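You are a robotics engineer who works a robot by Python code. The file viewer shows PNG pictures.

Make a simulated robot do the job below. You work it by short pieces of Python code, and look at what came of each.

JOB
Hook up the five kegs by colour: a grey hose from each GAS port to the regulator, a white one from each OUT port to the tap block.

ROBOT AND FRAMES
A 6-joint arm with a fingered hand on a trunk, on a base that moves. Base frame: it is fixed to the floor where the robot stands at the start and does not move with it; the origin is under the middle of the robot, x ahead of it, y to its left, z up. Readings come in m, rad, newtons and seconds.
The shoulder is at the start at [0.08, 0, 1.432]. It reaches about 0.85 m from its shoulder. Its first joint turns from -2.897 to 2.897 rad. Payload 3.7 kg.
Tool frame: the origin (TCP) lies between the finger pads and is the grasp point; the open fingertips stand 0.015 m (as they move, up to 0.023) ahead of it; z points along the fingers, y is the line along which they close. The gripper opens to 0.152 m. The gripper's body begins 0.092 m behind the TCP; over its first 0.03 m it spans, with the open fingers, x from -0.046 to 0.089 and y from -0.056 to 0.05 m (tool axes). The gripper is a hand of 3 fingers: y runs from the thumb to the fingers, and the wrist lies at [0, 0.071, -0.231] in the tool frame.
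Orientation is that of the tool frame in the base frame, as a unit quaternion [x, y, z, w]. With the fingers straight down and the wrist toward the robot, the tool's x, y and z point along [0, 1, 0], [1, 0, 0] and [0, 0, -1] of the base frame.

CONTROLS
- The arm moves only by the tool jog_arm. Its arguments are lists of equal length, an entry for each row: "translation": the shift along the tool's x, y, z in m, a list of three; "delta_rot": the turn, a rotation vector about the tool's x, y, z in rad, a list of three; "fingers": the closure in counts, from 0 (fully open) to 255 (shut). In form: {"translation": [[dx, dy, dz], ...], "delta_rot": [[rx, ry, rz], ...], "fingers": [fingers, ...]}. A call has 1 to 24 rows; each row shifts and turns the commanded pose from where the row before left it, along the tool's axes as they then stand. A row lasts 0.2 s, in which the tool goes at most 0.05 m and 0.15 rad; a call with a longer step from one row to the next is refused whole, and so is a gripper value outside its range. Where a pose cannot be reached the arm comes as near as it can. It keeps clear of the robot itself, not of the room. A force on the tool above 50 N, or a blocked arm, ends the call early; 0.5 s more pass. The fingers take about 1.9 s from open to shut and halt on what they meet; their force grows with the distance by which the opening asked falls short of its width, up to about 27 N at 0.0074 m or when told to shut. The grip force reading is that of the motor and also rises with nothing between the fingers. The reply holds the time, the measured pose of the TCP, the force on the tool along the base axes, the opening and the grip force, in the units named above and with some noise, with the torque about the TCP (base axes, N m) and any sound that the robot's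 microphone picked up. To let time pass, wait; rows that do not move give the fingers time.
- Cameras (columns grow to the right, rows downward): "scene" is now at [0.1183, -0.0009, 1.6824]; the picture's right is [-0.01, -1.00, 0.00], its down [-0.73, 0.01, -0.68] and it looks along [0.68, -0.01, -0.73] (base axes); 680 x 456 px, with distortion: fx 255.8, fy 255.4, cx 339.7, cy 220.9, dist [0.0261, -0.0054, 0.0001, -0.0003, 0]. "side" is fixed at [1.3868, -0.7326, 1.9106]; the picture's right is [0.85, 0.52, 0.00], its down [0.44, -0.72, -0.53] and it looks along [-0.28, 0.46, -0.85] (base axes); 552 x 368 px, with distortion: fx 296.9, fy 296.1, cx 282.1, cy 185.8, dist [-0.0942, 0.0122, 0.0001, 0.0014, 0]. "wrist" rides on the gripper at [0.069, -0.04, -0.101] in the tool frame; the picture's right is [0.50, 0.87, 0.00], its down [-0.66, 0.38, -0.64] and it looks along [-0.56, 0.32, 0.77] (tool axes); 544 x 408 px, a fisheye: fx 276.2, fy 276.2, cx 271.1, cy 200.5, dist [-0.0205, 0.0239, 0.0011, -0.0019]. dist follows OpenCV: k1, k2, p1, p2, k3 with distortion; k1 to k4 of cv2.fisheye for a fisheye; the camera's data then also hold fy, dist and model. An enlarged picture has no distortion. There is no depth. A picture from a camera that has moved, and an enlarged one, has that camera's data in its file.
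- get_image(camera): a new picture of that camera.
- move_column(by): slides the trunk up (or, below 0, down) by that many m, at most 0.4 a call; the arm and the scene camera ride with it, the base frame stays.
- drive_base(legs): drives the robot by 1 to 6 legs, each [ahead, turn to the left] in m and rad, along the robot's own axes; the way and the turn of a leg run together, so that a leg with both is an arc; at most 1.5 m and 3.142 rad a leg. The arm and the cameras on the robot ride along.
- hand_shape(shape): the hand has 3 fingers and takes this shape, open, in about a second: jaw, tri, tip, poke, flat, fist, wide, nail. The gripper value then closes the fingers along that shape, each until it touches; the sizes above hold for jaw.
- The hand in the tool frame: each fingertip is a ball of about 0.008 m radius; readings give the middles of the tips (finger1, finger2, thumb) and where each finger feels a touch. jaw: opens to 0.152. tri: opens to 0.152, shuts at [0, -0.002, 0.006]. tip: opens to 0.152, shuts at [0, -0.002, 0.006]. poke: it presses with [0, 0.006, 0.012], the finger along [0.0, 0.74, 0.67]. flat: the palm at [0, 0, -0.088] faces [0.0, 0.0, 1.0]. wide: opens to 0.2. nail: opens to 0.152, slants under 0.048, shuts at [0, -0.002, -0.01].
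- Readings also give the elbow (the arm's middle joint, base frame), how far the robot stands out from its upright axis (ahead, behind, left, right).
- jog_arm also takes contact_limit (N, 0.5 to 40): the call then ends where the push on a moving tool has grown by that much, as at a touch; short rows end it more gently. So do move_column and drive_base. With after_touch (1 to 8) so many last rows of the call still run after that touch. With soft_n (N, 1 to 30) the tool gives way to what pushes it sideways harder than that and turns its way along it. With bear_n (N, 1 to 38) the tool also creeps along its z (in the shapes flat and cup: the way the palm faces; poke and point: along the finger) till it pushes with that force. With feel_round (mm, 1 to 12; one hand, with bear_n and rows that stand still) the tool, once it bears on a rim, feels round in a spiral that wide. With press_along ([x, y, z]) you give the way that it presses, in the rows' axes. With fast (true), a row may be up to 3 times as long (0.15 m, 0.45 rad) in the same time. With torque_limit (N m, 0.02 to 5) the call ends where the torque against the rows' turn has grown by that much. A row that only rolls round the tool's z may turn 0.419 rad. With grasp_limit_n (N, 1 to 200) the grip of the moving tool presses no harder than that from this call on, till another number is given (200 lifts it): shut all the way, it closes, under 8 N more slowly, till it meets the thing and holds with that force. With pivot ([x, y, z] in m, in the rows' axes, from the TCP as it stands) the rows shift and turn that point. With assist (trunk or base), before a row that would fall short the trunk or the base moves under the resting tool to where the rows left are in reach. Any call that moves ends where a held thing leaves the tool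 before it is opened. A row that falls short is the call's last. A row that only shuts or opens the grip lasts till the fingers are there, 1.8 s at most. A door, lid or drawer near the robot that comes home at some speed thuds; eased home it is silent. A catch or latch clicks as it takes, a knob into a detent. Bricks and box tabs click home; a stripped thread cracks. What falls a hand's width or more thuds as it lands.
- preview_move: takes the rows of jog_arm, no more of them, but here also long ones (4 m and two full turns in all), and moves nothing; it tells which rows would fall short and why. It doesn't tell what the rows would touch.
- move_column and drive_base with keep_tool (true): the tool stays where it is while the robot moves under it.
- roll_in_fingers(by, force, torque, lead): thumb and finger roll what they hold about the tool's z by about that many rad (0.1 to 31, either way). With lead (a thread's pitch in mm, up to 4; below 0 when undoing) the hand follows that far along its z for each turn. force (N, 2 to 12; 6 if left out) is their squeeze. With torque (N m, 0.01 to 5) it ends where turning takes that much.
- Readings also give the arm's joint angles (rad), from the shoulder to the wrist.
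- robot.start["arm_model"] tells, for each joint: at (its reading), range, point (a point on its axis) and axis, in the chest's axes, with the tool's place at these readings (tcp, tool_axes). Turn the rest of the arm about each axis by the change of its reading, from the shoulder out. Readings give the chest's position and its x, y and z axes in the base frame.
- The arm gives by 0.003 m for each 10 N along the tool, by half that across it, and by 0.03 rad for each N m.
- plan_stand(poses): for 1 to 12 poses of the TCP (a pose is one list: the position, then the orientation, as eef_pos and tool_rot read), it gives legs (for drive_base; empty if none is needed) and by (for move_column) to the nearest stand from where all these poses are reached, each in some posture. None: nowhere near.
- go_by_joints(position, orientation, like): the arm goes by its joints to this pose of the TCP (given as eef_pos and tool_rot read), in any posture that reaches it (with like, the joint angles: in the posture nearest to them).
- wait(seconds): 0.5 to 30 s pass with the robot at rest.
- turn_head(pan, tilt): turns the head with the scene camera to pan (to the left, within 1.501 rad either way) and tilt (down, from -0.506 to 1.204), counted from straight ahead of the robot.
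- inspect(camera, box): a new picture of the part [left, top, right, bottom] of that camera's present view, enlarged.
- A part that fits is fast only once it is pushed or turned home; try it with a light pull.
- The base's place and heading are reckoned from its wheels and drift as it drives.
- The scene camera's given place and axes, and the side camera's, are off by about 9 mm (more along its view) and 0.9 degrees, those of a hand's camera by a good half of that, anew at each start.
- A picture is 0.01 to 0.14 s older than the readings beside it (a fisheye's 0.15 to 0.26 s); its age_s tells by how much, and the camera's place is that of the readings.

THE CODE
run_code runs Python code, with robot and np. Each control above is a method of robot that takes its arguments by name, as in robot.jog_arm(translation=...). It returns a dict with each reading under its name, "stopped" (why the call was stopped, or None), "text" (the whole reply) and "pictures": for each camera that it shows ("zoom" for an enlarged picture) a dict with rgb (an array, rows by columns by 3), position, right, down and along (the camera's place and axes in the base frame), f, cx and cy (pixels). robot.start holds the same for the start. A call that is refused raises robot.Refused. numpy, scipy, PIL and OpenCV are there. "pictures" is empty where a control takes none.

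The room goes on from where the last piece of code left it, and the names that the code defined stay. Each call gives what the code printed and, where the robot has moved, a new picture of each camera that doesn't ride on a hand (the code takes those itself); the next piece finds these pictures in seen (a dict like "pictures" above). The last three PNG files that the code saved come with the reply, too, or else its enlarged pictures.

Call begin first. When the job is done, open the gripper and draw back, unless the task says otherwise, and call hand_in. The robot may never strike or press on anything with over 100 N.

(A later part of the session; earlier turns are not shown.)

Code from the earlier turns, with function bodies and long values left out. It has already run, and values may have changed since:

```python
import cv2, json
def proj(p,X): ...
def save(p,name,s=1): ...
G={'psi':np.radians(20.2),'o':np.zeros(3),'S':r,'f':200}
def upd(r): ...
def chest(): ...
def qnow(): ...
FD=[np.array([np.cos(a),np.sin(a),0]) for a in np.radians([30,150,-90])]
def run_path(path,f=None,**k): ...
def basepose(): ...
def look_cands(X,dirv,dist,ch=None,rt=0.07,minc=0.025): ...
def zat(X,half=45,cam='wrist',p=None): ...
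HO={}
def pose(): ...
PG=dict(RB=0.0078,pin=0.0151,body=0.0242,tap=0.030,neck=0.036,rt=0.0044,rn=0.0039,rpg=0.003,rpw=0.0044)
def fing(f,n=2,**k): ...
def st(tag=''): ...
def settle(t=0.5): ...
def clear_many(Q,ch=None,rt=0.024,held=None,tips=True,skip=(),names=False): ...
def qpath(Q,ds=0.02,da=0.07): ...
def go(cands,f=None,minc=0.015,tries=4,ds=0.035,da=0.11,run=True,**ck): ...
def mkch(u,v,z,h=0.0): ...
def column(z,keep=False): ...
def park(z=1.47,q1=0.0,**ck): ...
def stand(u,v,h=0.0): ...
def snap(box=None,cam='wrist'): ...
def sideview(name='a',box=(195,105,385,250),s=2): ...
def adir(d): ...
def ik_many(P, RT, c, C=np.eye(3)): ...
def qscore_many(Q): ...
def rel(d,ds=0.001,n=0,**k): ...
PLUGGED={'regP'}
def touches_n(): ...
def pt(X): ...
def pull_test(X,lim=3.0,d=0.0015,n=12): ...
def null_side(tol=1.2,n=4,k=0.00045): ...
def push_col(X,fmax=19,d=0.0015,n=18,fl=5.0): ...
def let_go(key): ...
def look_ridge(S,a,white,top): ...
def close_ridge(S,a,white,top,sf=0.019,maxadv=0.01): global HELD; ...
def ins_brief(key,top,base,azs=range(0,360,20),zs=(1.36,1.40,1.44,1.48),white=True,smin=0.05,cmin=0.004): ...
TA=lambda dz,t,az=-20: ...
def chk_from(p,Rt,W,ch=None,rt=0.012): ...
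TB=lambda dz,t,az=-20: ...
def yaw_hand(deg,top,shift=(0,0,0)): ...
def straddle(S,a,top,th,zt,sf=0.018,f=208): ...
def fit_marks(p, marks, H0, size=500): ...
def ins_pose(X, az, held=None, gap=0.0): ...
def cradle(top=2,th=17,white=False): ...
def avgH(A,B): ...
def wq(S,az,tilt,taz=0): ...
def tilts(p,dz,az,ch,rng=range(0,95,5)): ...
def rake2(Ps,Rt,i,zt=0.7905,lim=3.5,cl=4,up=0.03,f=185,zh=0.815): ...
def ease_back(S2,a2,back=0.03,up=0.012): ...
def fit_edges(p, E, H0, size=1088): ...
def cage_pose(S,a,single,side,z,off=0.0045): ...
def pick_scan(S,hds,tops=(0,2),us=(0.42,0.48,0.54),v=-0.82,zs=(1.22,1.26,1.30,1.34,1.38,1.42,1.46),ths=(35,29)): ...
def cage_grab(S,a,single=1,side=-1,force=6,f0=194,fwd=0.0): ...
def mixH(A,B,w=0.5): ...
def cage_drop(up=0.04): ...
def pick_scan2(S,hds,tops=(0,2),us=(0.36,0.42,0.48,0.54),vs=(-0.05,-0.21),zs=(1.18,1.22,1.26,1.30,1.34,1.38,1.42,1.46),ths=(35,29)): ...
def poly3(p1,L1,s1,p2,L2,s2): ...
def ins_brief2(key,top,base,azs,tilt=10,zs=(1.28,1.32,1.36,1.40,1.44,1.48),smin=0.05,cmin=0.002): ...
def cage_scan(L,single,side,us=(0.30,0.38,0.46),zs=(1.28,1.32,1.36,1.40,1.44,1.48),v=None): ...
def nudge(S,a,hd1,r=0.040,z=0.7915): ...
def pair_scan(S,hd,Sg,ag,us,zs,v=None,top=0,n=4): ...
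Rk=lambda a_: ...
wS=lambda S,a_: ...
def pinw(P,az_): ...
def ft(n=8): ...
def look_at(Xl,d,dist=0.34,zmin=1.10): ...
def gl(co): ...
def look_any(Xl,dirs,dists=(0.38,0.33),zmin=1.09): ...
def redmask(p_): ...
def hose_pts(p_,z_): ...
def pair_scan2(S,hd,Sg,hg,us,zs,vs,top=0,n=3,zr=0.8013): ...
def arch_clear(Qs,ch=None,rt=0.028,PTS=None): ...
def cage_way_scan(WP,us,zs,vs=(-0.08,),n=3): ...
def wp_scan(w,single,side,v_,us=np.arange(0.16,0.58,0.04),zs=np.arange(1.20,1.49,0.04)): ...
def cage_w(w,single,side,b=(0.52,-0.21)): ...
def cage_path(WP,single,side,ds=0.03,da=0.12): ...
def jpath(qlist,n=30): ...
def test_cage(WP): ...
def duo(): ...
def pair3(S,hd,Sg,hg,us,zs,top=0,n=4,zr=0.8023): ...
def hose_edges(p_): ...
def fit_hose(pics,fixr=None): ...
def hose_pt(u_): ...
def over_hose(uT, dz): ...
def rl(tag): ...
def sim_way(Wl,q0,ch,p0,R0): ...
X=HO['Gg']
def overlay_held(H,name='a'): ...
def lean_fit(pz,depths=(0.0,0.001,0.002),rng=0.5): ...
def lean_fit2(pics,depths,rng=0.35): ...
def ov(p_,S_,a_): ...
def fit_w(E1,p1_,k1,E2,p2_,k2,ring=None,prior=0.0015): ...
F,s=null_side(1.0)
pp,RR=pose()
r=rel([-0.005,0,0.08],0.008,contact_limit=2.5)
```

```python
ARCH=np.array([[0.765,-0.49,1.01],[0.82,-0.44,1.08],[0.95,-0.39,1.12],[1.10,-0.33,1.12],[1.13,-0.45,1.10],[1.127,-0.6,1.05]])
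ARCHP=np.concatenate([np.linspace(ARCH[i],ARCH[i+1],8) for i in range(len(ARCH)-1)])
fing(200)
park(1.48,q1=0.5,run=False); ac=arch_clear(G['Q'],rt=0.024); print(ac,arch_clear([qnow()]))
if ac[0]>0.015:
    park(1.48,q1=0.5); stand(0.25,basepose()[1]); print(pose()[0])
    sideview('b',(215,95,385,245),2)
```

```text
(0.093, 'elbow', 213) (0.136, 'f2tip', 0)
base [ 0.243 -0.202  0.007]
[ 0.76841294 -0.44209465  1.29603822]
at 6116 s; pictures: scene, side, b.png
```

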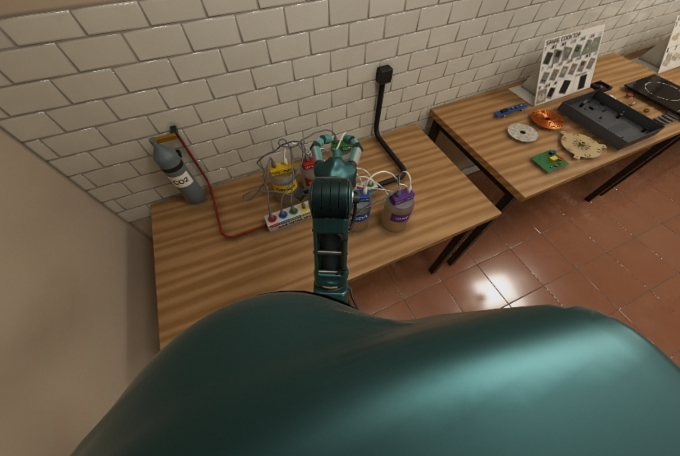

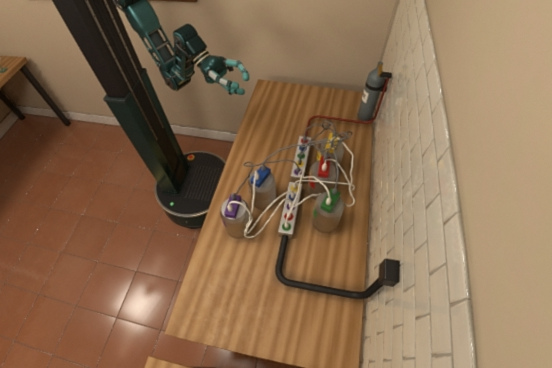

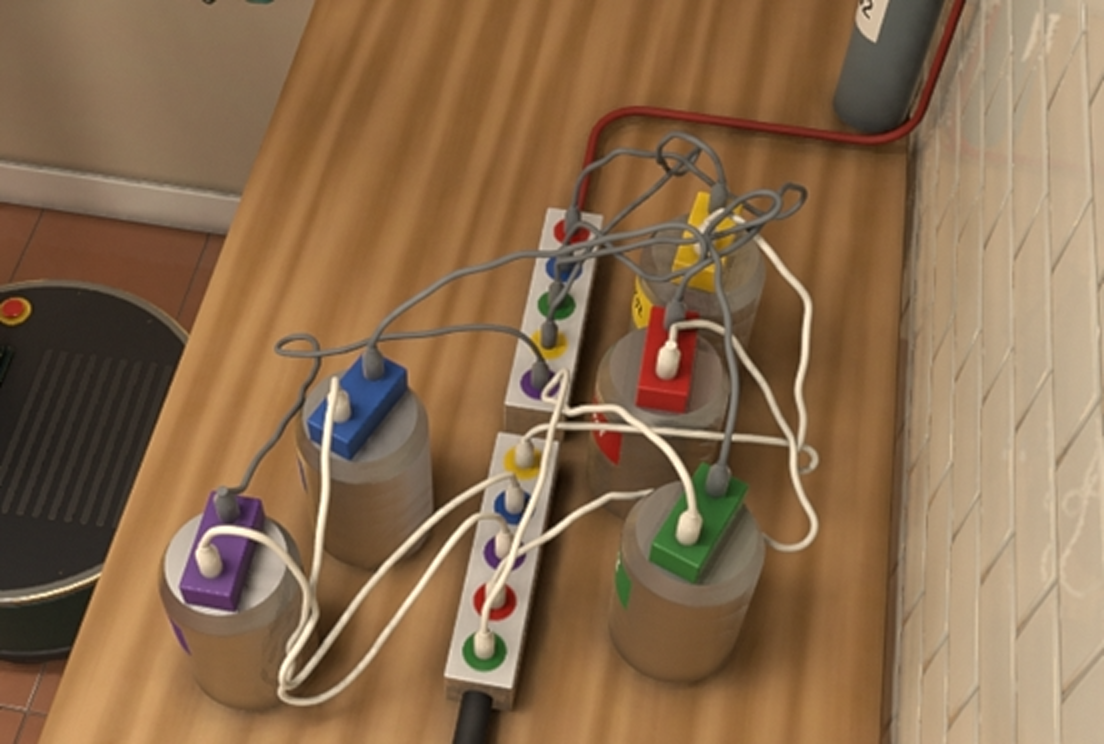

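```python
SOFT=np.vstack([ARCHP]+[np.linspace(a_,b_,10) for a_,b_ in (([0.76,-0.54,1.06],[0.80,-0.70,1.04]),([0.72,-0.72,1.06],[0.82,-0.75,1.0]),([0.72,-0.66,1.03],[0.72,-0.45,0.92]),([0.70,-0.45,0.9],[0.95,-0.42,0.92]))])
def view_from(Pc,Xl,zc=None):
    Pc=np.array(Pc); Xl=np.array(Xl); d_=Xl-Pc
    c_=[q_ for q_ in look_cands(Xl,d_,np.linalg.norm(d_),rt=0.08) if q_[4]<0 and arch_clear([q_],rt=0.08,PTS=SOFT)[0]>0.03]
    c_=sorted(c_,key=lambda q_:np.abs(q_-qnow()).sum()); print(len(c_))
    for q_ in c_[:6]:
        try: Qp=go([q_],rt=0.08,run=False)
        except Exception as ex: continue
        if arch_clear(Qp[::4],rt=0.08,PTS=SOFT)[0]>0.02:
            run_path(qpath(Qp,0.035,0.11)); settle(); print('at',pose()[0].round(3)); return True
    return False
def seat_sheet(keys,name,half=0.027,size=300):
    w0=snap(); ims=[]
    for k in keys:
        Xk=HO[k]+[0,0,0.016]; dist=np.linalg.norm(Xk-w0['position']); z_=zat(Xk,max(18,1.25*half*276/dist),p=w0)
        up=np.array([0,0,1.]); fw=(Xk-z_['position'])/dist; rt_=np.cross(fw,up); rt_/=np.linalg.norm(rt_); uu=np.cross(rt_,fw)
        g_=np.linspace(-half,half,size); Pq=Xk+g_[None,:,None]*rt_-g_[:,None,None]*uu; uv=proj(z_,Pq.reshape(-1,3)).reshape(size,size,2).astype(np.float32)
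        im=cv2.remap(z_['rgb'],uv[...,0],uv[...,1],cv2.INTER_CUBIC); im=np.clip((im/255.)**0.7*255,0,255).astype(np.uint8)
        cv2.putText(im,'%s el%d'%(k,np.degrees(np.arcsin(-fw[2]))),(4,16),0,0.55,(0,255,255),1,cv2.LINE_AA); ims.append(im)
    while len(ims)%4: ims.append(np.zeros_like(ims[0]))
    save(np.vstack([np.hstack(ims[i:i+4]) for i in range(0,len(ims),4)]),name)
fing(0)
ok=view_from([0.66,-0.22,1.12],[1.03,-0.38,0.92])
if not ok: column(1.36); ok=view_from([0.66,-0.22,1.12],[1.03,-0.38,0.92])
if ok:
    save(snap(),'a',2); seat_sheet(['Yg','Yo','Rg','Ro','Gg','Go','Bg','regR','regB','regG','regY','regP'],'b')
```

```text
19
at [ 0.766 -0.262  1.062]
at 6121 s; pictures: scene, side, a.png, b.png
```

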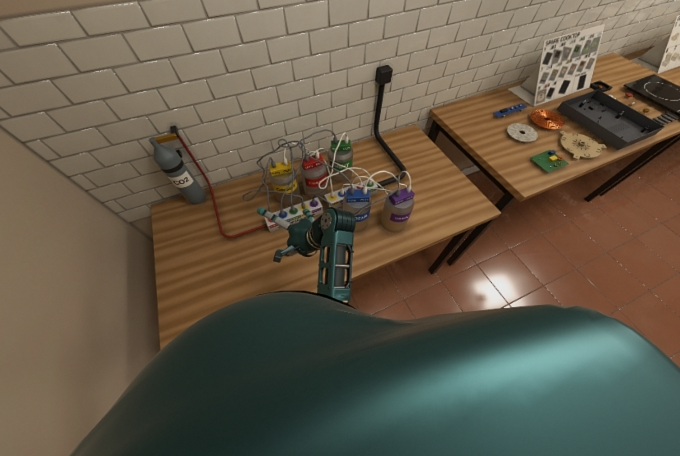

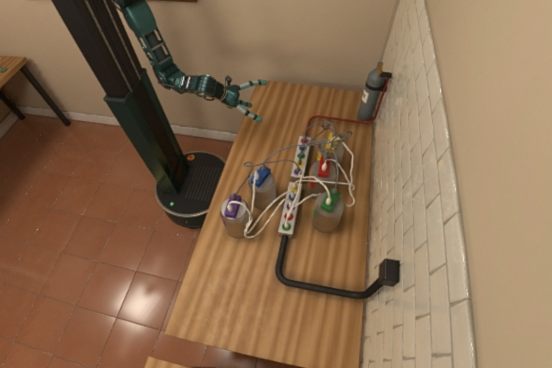

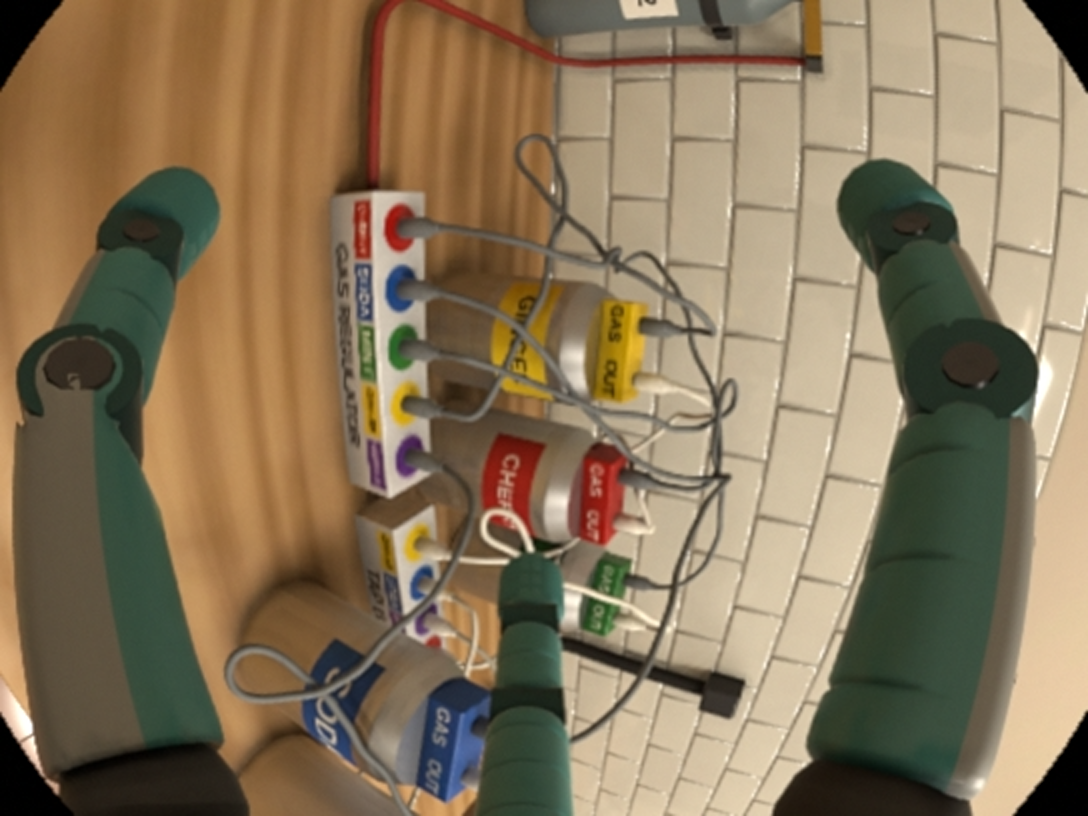

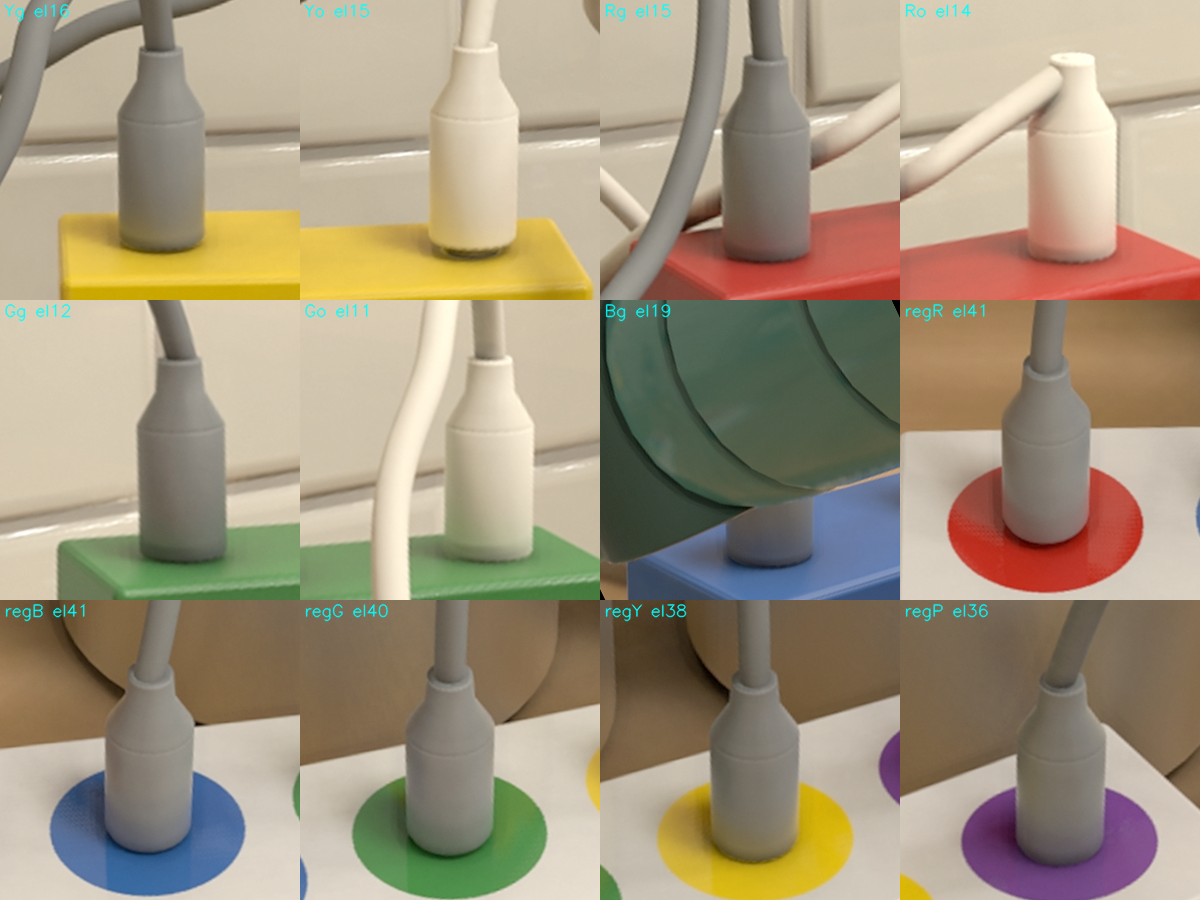

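```python
print({k:HO[k].round(3).tolist() for k in HO})
column(1.30)
ok=view_from([0.70,-0.20,0.93],[0.98,-0.40,0.85])
if not ok: ok=view_from([0.68,-0.17,0.96],[0.98,-0.40,0.85])
if ok:
    save(snap(),'a',2); seat_sheet(['regR','regB','regG','regY','regP','tapY','tapB','tapP','tapR','tapG','Yo','Bg'],'b')
```

```text
{'regR': [0.975, -0.241, 0.83], 'regB': [0.975, -0.287, 0.83], 'regG': [0.974, -0.333, 0.83], 'regY': [0.974, -0.379, 0.83], 'regP': [0.973, -0.425, 0.83], 'tapY': [0.972, -0.511, 0.83], 'tapB': [0.972, -0.556, 0.83], 'tapP': [0.971, -0.602, 0.83], 'tapR': [0.971, -0.648, 0.83], 'tapG': [0.97, -0.694, 0.83], 'Yg': [1.099, -0.321, 0.975], 'Yo': [1.097, -0.366, 0.975], 'Rg': [1.08, -0.451, 0.975], 'Ro': [1.079, -0.497, 0.975], 'Bg': [0.852, -0.54, 0.975], 'Bo': [0.835, -0.582, 0.975], 'Gg': [1.127, -0.599, 0.975], 'Go': [1.109, -0.641, 0.975], 'Pg': [0.774, -0.685, 0.975], 'Po': [0.773, -0.731, 0.975]}
9
at [ 0.805 -0.269  0.898]
at 6125 s; pictures: scene, side, a.png, b.png
```

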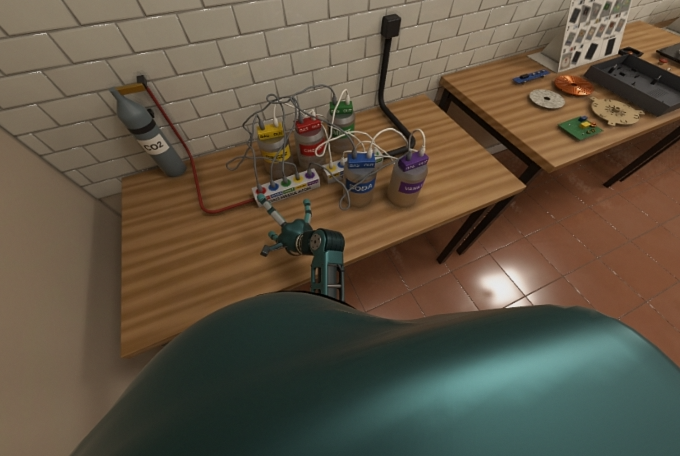

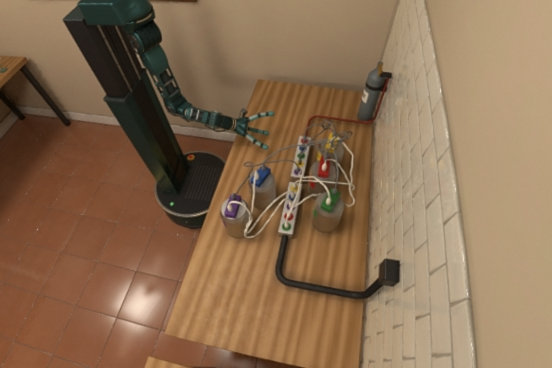

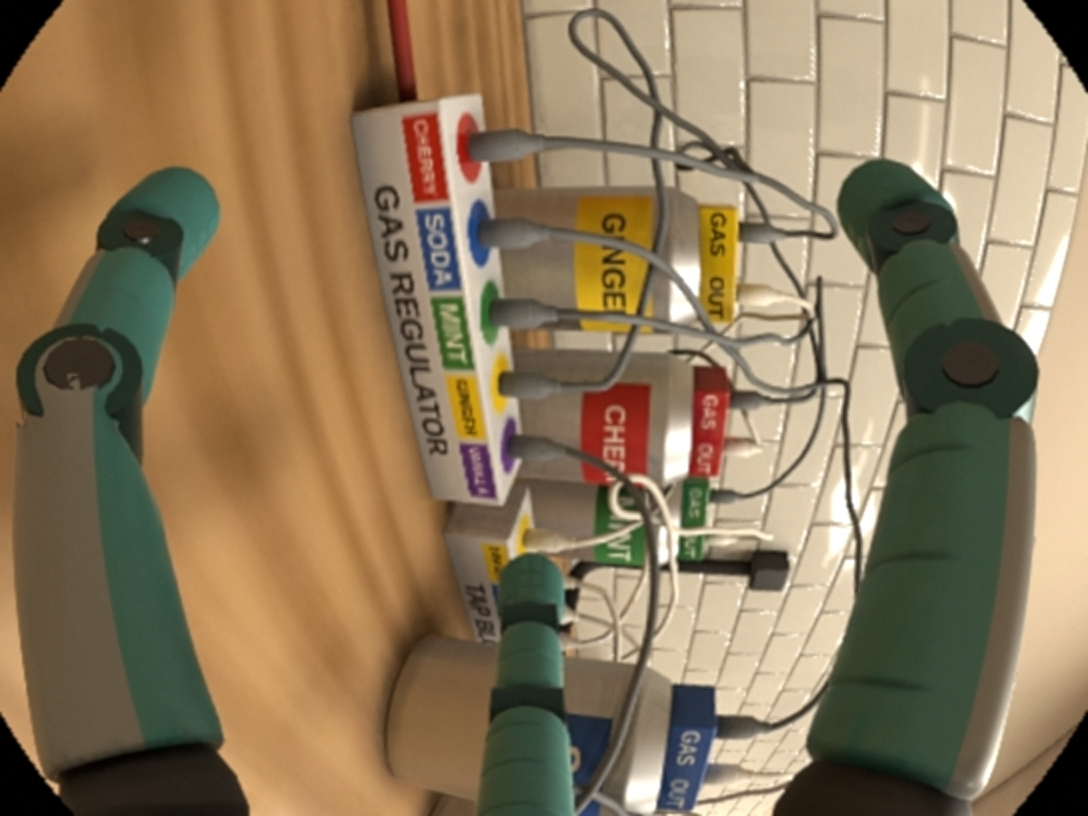

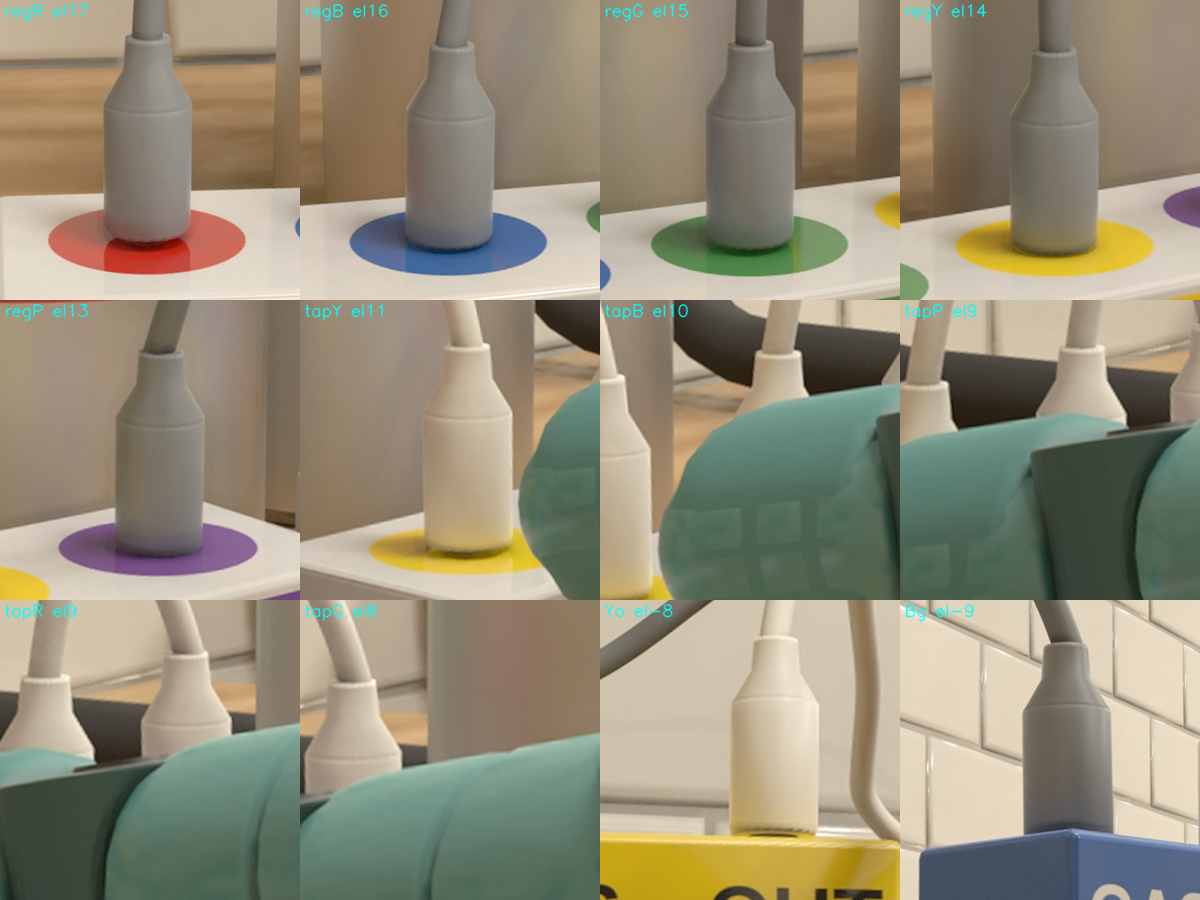

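```python
ok=view_from([0.76,-0.17,0.97],[0.97,-0.58,0.85])
if not ok: ok=view_from([0.72,-0.17,0.98],[0.97,-0.55,0.85])
if ok:
    save(snap(),'a',2); seat_sheet(['tapY','tapB','tapP','tapR','tapG','Yo','Yg','Rg','Ro','Gg','Go','Bg'],'b')
```

```text
7
at [ 0.819 -0.278  0.937]
at 6127 s; pictures: scene, side, a.png, b.png
```

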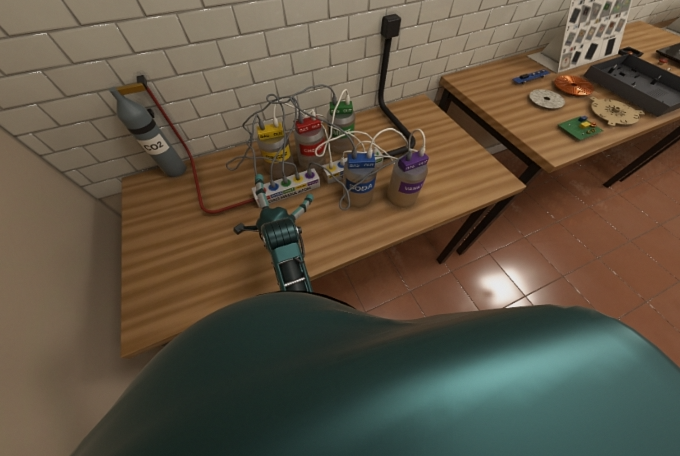

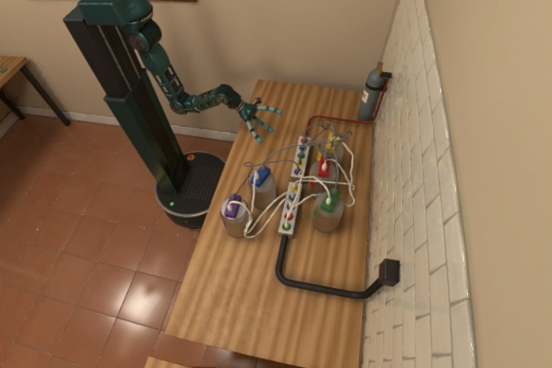

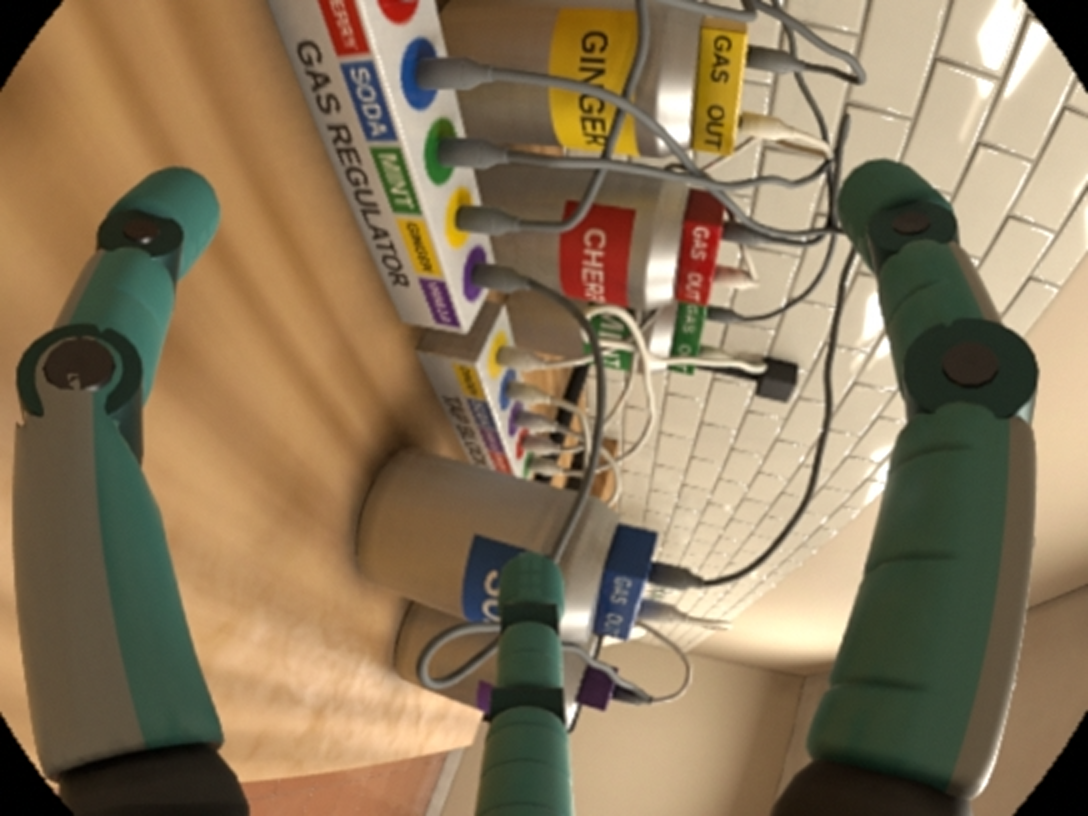

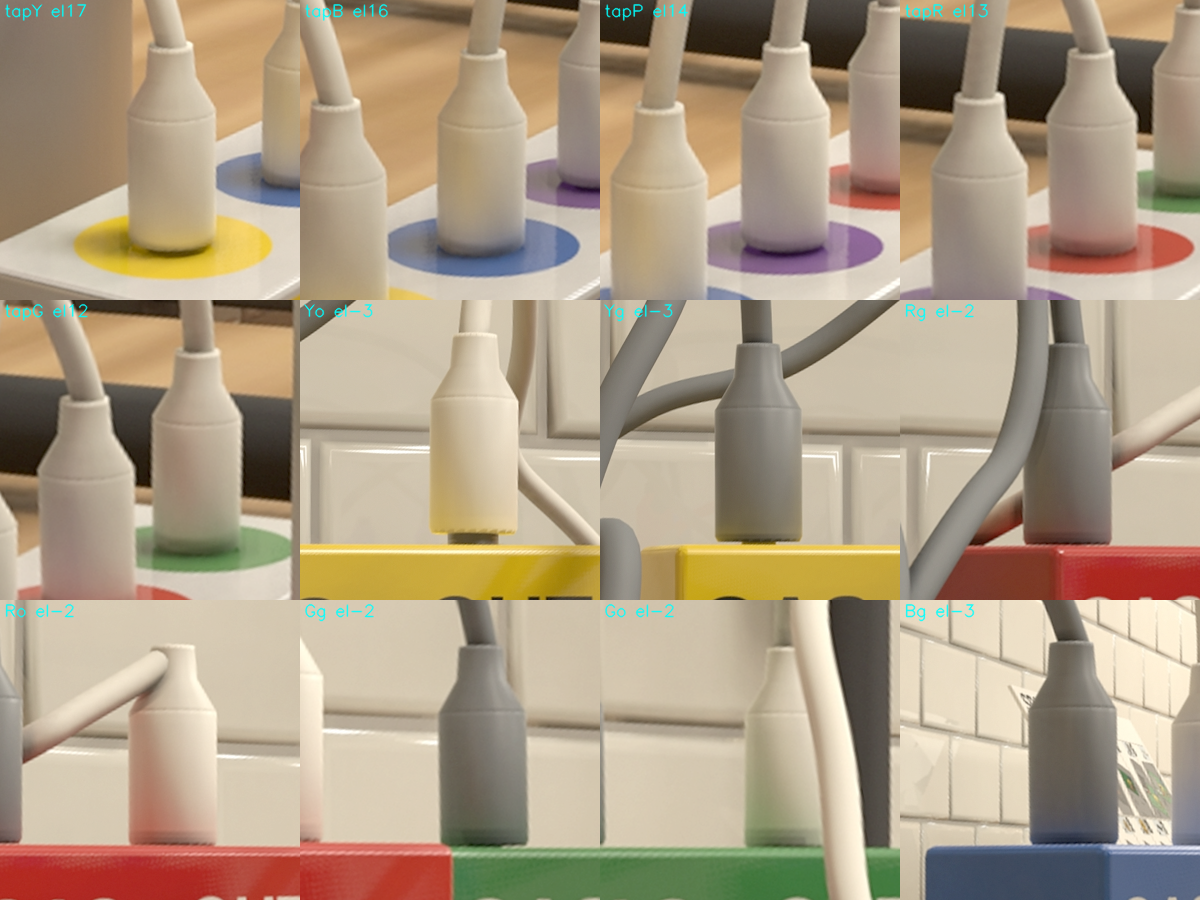

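```python
ok=view_from([0.58,-0.36,0.985],[0.82,-0.58,1.0])
if not ok: ok=view_from([0.60,-0.28,0.985],[0.85,-0.55,1.0])
if ok:
    save(snap(),'a',2); seat_sheet(['Bg','Bo','Pg','Po'],'b')
```

```text
14
at [ 0.676 -0.446  0.988]
at 6130 s; pictures: scene, side, a.png, b.png
```

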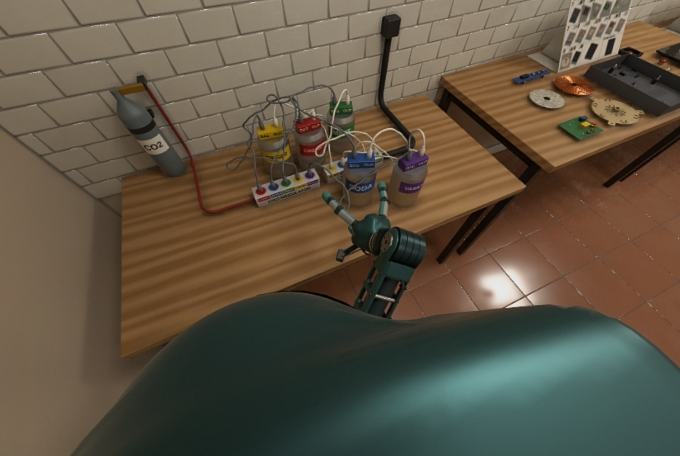

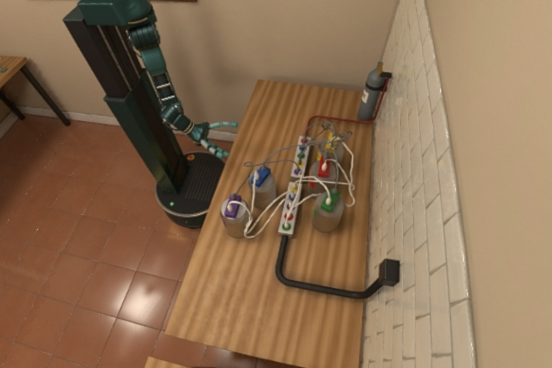

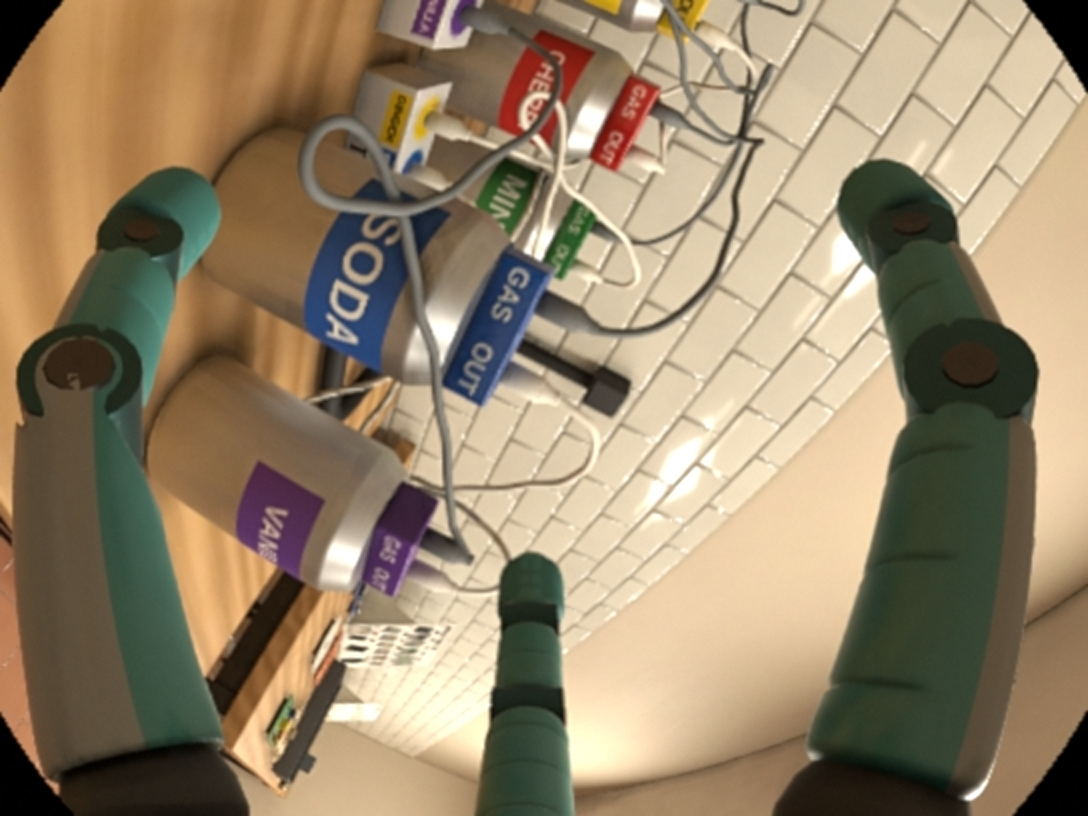

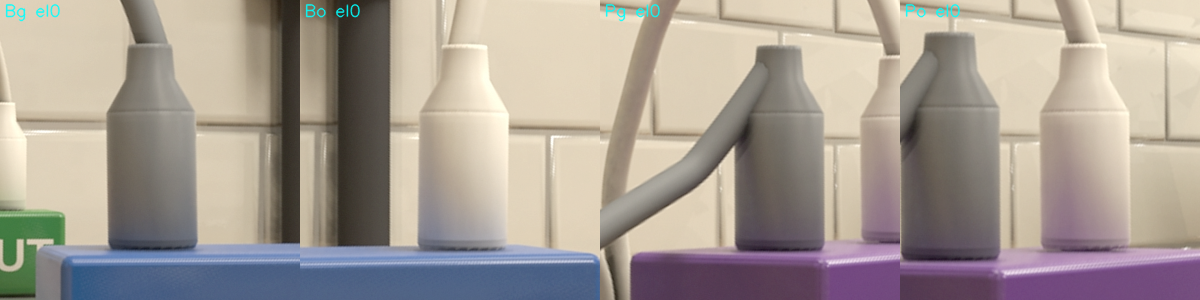

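```python
ok=view_from([0.66,-0.22,1.12],[1.08,-0.36,1.02]) 
Va=zat(np.array([1.06,-0.35,1.02]),110)
def upright(p_,Xc,half,size=1000):
    fw=(Xc-p_['position']); fw/=np.linalg.norm(fw); rt_=np.cross(fw,[0,0,1.]) if abs(fw[2])<0.9 else np.cross(fw,[1.,0,0]); rt_/=np.linalg.norm(rt_); uu=np.cross(rt_,fw)
    g_=np.linspace(-half,half,size); Pq=Xc+g_[None,:,None]*rt_-g_[:,None,None]*uu; uv=proj(p_,Pq.reshape(-1,3)).reshape(size,size,2).astype(np.float32)
    dist=np.linalg.norm(Xc-p_['position']); q_=dict(p_); q_.update(rgb=cv2.remap(p_['rgb'],uv[...,0],uv[...,1],cv2.INTER_CUBIC),right=rt_,down=-uu,along=fw,f=(size-1)/(2*half)*dist,cx=(size-1)/2,cy=(size-1)/2)
    for k in ('fy','dist','model'): q_.pop(k,None)
    return q_
Ua=upright(Va,np.array([1.06,-0.35,1.02]),0.17); save(Ua,'a')
Vs=zat(np.array([1.07,-0.36,1.03]),48,'side'); save(Vs,'b',2); print(Va['position'])
```

```text
20
at [ 0.781 -0.256  1.091]
[ 0.67263071 -0.22401721  1.12091787]
at 6133 s; pictures: scene, side, a.png, b.png
```

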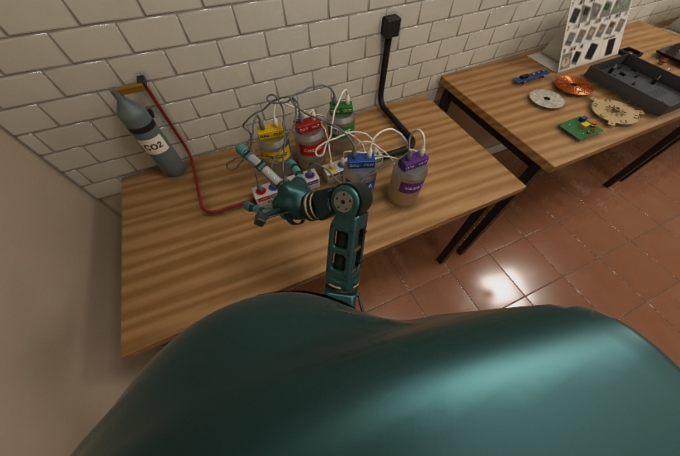

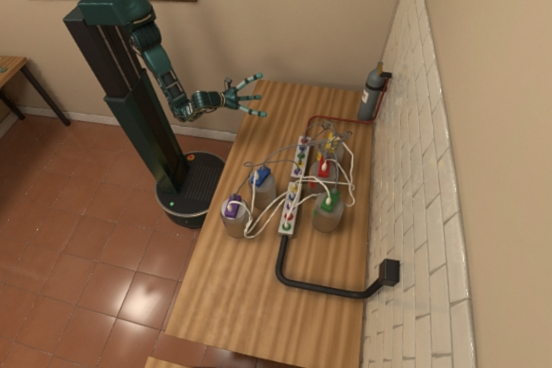

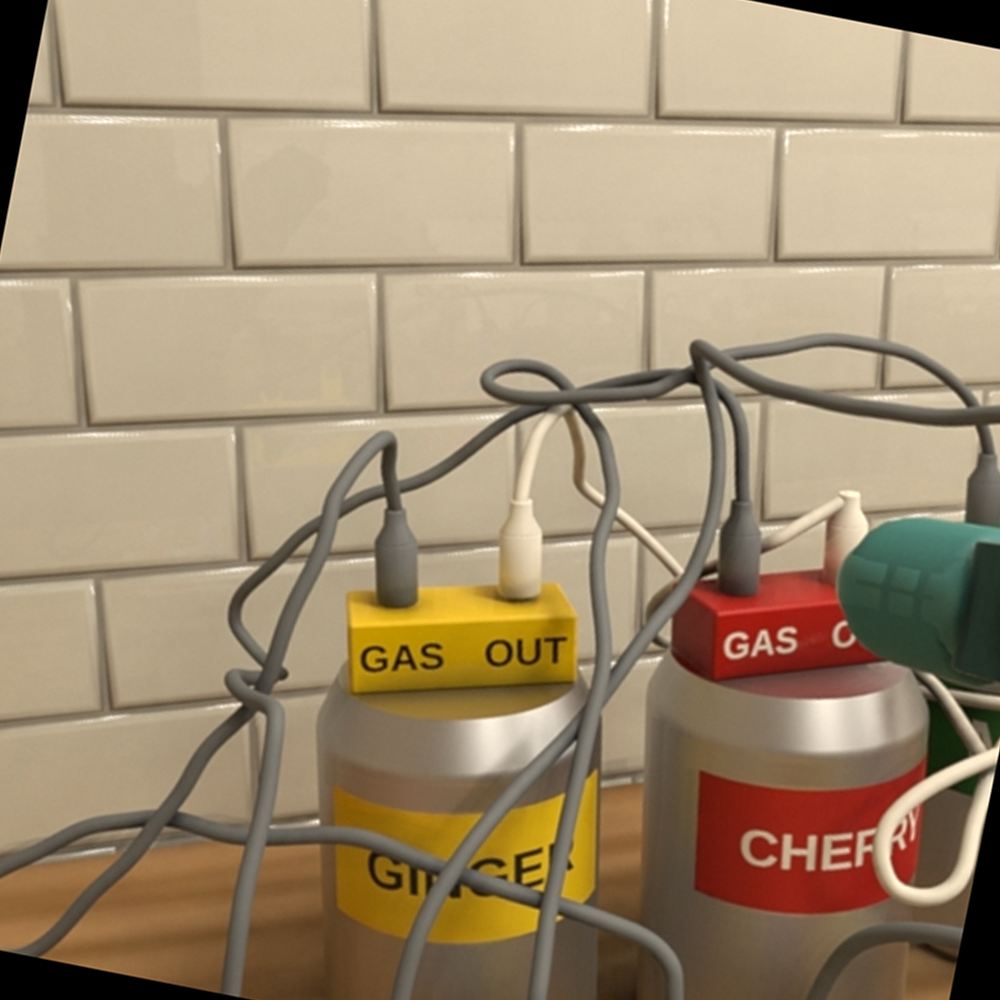

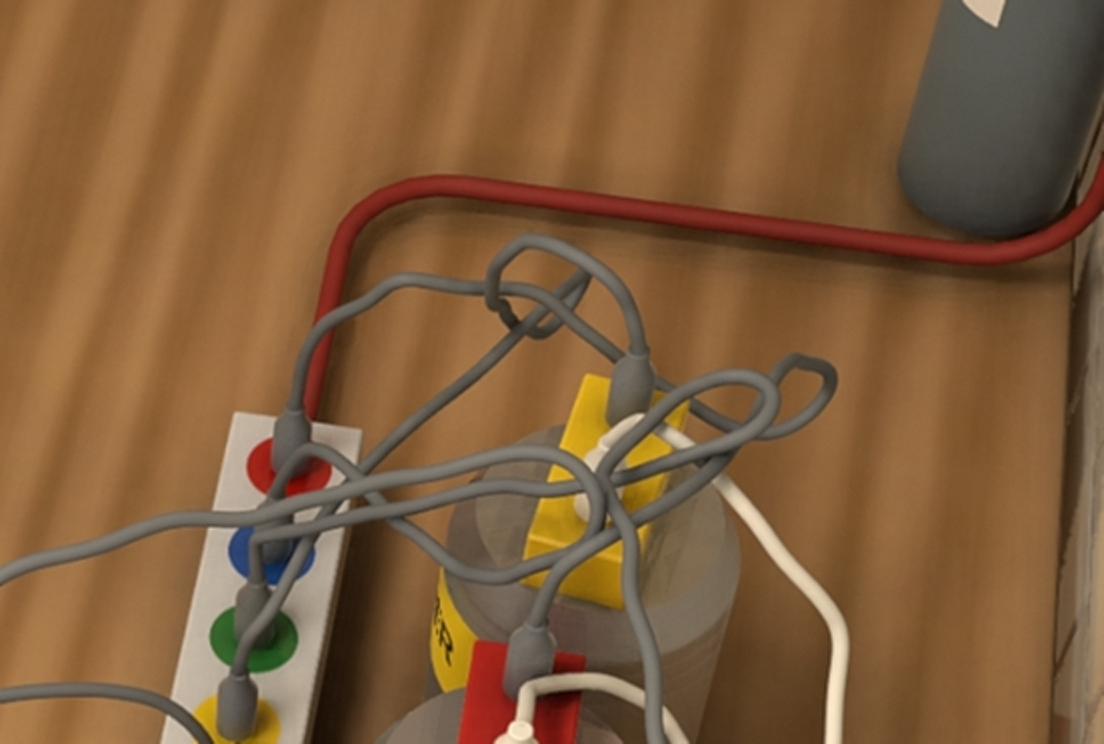

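```python
def fork_pose(key,az_,th,top=0,h=0.034,back=0.0,r=0.0142):
    th=np.radians(th); a_=np.array([0,0,1.])*np.cos(th)+FD[top]*np.sin(th); C_=np.array([0,0,0.0055])-FD[top]*r*0.5
    H={'S':C_+a_*h,'a':a_,'white':False,'top':top}; p_,R_=ins_pose(HO[key],np.radians(az_),H,gap=-PG['pin'])
    return p_+adir(az_)*back+[0,0,back*0.25],R_
Ucam=Ua
def tri_poly(A_,B_):
    return np.array([x[0] for x in poly3(Ua,A_,1,Vs,B_,2)])
try:
    g4=tri_poly([(545,950),(570,820),(600,690),(598,580),(612,500),(598,425),(560,380)],[(255,585),(258,535),(330,520),(420,500),(480,487),(570,488),(640,470),(730,440),(772,400),(740,377),(680,395)]); print(g4)
    bl=tri_poly([(420,930),(480,835),(560,745),(620,675),(690,580),(717,480),(712,390),(700,347)],[(270,520),(295,460),(320,450),(370,490),(430,545),(470,575),(520,572),(580,545),(600,510),(585,465),(545,452)]); print(bl)
    yl=tri_poly([(390,480),(385,437),(345,475),(320,540),(285,620),(262,690)],[(637,350),(625,295),(580,258),(530,240),(495,270),(492,305),(530,333)]); print(yl)
except Exception as ex: print(ex)
for key_ in ('regR','Yo'):
  for top in (0,1,2):
    for az_ in (110,125,140,155,170,185,200):
        res=[]
        for th in (35,45):
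            PP=[fork_pose(key_,az_,th,top,h=h_,back=b_) for h_,b_ in ((0.027,0),(0.036,0),(0.036,0.04),(0.036,0.09))]
            for u_ in (0.30,0.38,0.46,0.54):
                for z_ in np.arange(1.2,1.49,0.04):
                    Qs=ik_many(np.array([x[0] for x in PP]),np.array([x[1] for x in PP]),np.array([u_,-0.2,z_])); s_=qscore_many(Qs).min()
                    if not s_>0.1 or Qs[:,1].min()<-0.3 or np.ptp(Qs,axis=0).max()>1.0: continue
                    cl=clear_many(Qs,mkch(u_,-0.2,z_),rt=0.018,tips=False,names=True,skip=('plug'+key_,)); res.append((round(min(s_,0.35)+20*min(cl[0],0.02),2),round(float(s_),2),th,u_,round(float(z_),2),cl[:3],round(float(Qs[0,5]),1)))
        if res: print(key_,top,az_,max(res))
```

```text
[[ 0.978 -0.338  0.902]
 [ 0.999 -0.353  0.931]
 [ 1.02  -0.371  0.964]
 [ 1.048 -0.382  0.992]
 [ 1.069 -0.396  1.014]
 [ 1.101 -0.403  1.036]
 [ 1.128 -0.397  1.049]]
[[ 0.988 -0.302  0.909]
 [ 1.028 -0.333  0.914]
 [ 0.992 -0.347  0.961]
 [ 0.991 -0.366  0.981]
 [ 0.993 -0.389  1.008]
 [ 1.069 -0.437  1.019]
 [ 1.09  -0.444  1.049]
 [ 1.091 -0.439  1.065]]
[[ 1.05  -0.31   1.032]
 [ 1.085 -0.316  1.039]
 [ 1.061 -0.297  1.032]
 [ 1.098 -0.295  1.   ]
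 [ 1.104 -0.282  0.969]
 [ 1.049 -0.266  0.966]]
regR 0 140 (np.float64(0.62), 0.22, 35, 0.46, 1.48, (0.0282, 'blocks', 'f1m'), -0.5)
regR 0 155 (0.75, 0.46, 35, 0.38, 1.4, (0.03, 'plugregB', 'tm'), -1.0)
regR 0 170 (0.75, 0.69, 45, 0.38, 1.36, (0.0259, 'plugregB', 'tm'), -1.1)
regR 0 185 (0.75, 0.61, 35, 0.3, 1.32, (0.0215, 'plugregB', 'tm'), -1.7)
regR 0 200 (0.75, 0.4, 35, 0.3, 1.32, (0.0218, 'plugregB', 'tm'), -2.2)
regR 1 110 (0.75, 0.57, 45, 0.54, 1.44, (0.0279, 'blocks', 'f2m'), -2.1)
regR 1 125 (0.75, 0.47, 45, 0.54, 1.44, (0.0218, 'blocks', 'f2m'), -2.2)
regR 1 140 (np.float64(0.59), 0.19, 35, 0.3, 1.2, (0.0282, 'blocks', 'f2m'), 2.6)
regR 1 155 (0.75, 0.47, 45, 0.3, 1.24, (0.024, 'blocks', 'f2m'), 2.1)
regR 1 170 (0.75, 0.64, 35, 0.3, 1.32, (0.0245, 'plugregB', 'f1m'), 1.7)
regR 1 185 (0.75, 0.69, 45, 0.38, 1.36, (0.0208, 'plugregB', 'f1m'), 1.0)
regR 1 200 (0.75, 0.38, 35, 0.3, 1.32, (0.0218, 'plugregB', 'f1m'), 1.1)
regR 2 110 (0.75, 0.45, 45, 0.54, 1.48, (0.0279, 'blocks', 'tm'), 1.5)
regR 2 125 (0.75, 0.45, 45, 0.54, 1.48, (0.0218, 'blocks', 'tm'), 1.2)
regR 2 140 (0.75, 0.49, 45, 0.54, 1.48, (0.0199, 'blocks', 'tm'), 0.8)
regR 2 155 (0.75, 0.51, 45, 0.46, 1.48, (0.024, 'blocks', 'tm'), 0.5)
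regR 2 170 (0.75, 0.53, 45, 0.46, 1.48, (0.0259, 'plugregB', 'f2m'), 0.1)
regR 2 185 (0.75, 0.53, 45, 0.46, 1.48, (0.0208, 'plugregB', 'f2m'), -0.3)
regR 2 200 (0.73, 0.5, 45, 0.46, 1.48, (0.0189, 'plugregB', 'f2m'), -0.6)
Yo 0 125 (np.float64(0.52), 0.12, 35, 0.46, 1.48, (0.0244, 'plugYg', 'f1m'), -0.8)
Yo 0 140 (0.75, 0.4, 45, 0.46, 1.48, (0.0207, 'plugYg', 'f2m'), -0.9)
Yo 0 155 (0.75, 0.59, 35, 0.46, 1.44, (0.0217, 'plugYg', 'f2m'), -1.5)
Yo 0 170 (0.75, 0.66, 45, 0.38, 1.36, (0.0204, 'plugYg', 'f2m'), -1.7)
Yo 0 185 (0.75, 0.52, 45, 0.3, 1.24, (0.0252, 'plugYg', 'f2m'), -2.1)
Yo 0 200 (np.float64(0.71), 0.31, 45, 0.46, 1.2, (0.032, 'plugYg', 'f2m'), -2.5)
Yo 1 110 (np.float64(0.42), 0.16, 35, 0.54, 1.2, (0.0133, 'plugYg', 'f2m'), 2.7)
Yo 1 125 (np.float64(0.65), 0.29, 45, 0.46, 1.2, (0.0177, 'kegY', 'f2m'), 2.6)
Yo 1 140 (0.75, 0.45, 35, 0.54, 1.48, (0.0252, 'plugYg', 'tm'), 2.1)
Yo 1 155 (0.75, 0.6, 35, 0.46, 1.48, (0.0217, 'plugYg', 'tm'), 1.7)
Yo 1 170 (0.75, 0.68, 45, 0.46, 1.44, (0.0204, 'plugYg', 'tm'), 1.3)
Yo 1 185 (0.75, 0.44, 45, 0.46, 1.44, (0.0252, 'plugYg', 'tm'), 1.1)
Yo 1 200 (np.float64(0.62), 0.22, 45, 0.38, 1.32, (0.032, 'plugYg', 'tm'), 1.0)
Yo 2 110 (np.float64(0.42), 0.15, 35, 0.46, 1.48, (0.0133, 'plugYg', 'tm'), 1.1)
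Yo 2 125 (np.float64(0.48), 0.13, 45, 0.46, 1.48, (0.0177, 'kegY', 'tm'), 0.8)
Yo 2 140 (np.float64(0.51), 0.11, 45, 0.38, 1.44, (0.0207, 'plugYg', 'f1m'), 0.5)
Yo 2 200 (np.float64(0.52), 0.12, 45, 0.46, 1.48, (0.032, 'plugYg', 'f1m'), -0.8)
at 6133 s; pictures: none, as the robot has not moved
```

```python
SOFT=np.vstack([SOFT]+[np.linspace(a_,b_,8) for a_,b_ in (([0.978,-0.338,0.90],[1.069,-0.396,1.014]),([1.069,-0.396,1.014],[1.15,-0.38,1.06]),([0.988,-0.302,0.91],[1.09,-0.44,1.05]),([1.099,-0.32,1.04],[1.05,-0.2,0.95]),([0.975,-0.241,0.87],[1.01,-0.22,0.96]),([1.01,-0.22,0.96],[1.17,-0.27,1.0]))])
fing(200); park(1.48,q1=0.0,run=False); print(arch_clear(G['Q'][::3],rt=0.024,PTS=SOFT))
park(1.48,q1=0.0); stand(0.46,basepose()[1]); G['top']=0
for zc_ in (1.48,1.44,1.40):
    ch=mkch(*basepose()[:2],zc_,basepose()[2])
    for key_,az_,th in (('regR',160,40),('Yo',158,40)):
        p1,R1=fork_pose(key_,az_,th); PP=[(p1-[0,0,0.008],R1),(p1,R1),(p1-R1[:,2]*0.05,R1),(p1-R1[:,2]*0.10,R1)]
        Qs=ik_many(np.array([x[0] for x in PP]),np.array([x[1] for x in PP]),*ch); print(zc_,key_,qscore_many(Qs).round(2),Qs[:,1].round(2),None if np.isnan(Qs).any() else (clear_many(Qs,ch,rt=0.018,tips=False,names=True,skip=('plug'+key_,)),arch_clear(Qs,ch,0.018,SOFT)))
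```

```text
(0.206, 'f2k1', 0)
base [ 0.465 -0.203  0.001]
1.48 regR [0.45 0.49 0.7  0.57] [ 0.08  0.06 -0.06 -0.16] ((0.0284, 'plugregB', 'tm', 0), (0.008, 'ttip', 1))
1.48 Yo [0.62 0.64 0.83 0.7 ] [0.32 0.32 0.24 0.18] ((0.0191, 'plugYg', 'f2m', 0), (-0.013, 'palm', 1))
1.44 regR [0.62 0.65 0.64 0.51] [ 0.02  0.01 -0.09 -0.17] ((0.0284, 'plugregB', 'tm', 0), (0.008, 'ttip', 1))
1.44 Yo [0.72 0.74 0.76 0.6 ] [0.33 0.33 0.27 0.23] ((0.0191, 'plugYg', 'f2m', 0), (-0.013, 'palm', 1))
1.4 regR [0.72 0.71 0.58 0.45] [-0.01 -0.02 -0.1  -0.16] ((0.0284, 'plugregB', 'tm', 0), (0.008, 'ttip', 1))
1.4 Yo [0.8  0.8  0.67 0.52] [0.35 0.35 0.31 0.29] ((0.0191, 'plugYg', 'f2m', 0), (-0.013, 'palm', 1))
at 6143 s; pictures: scene, side
```

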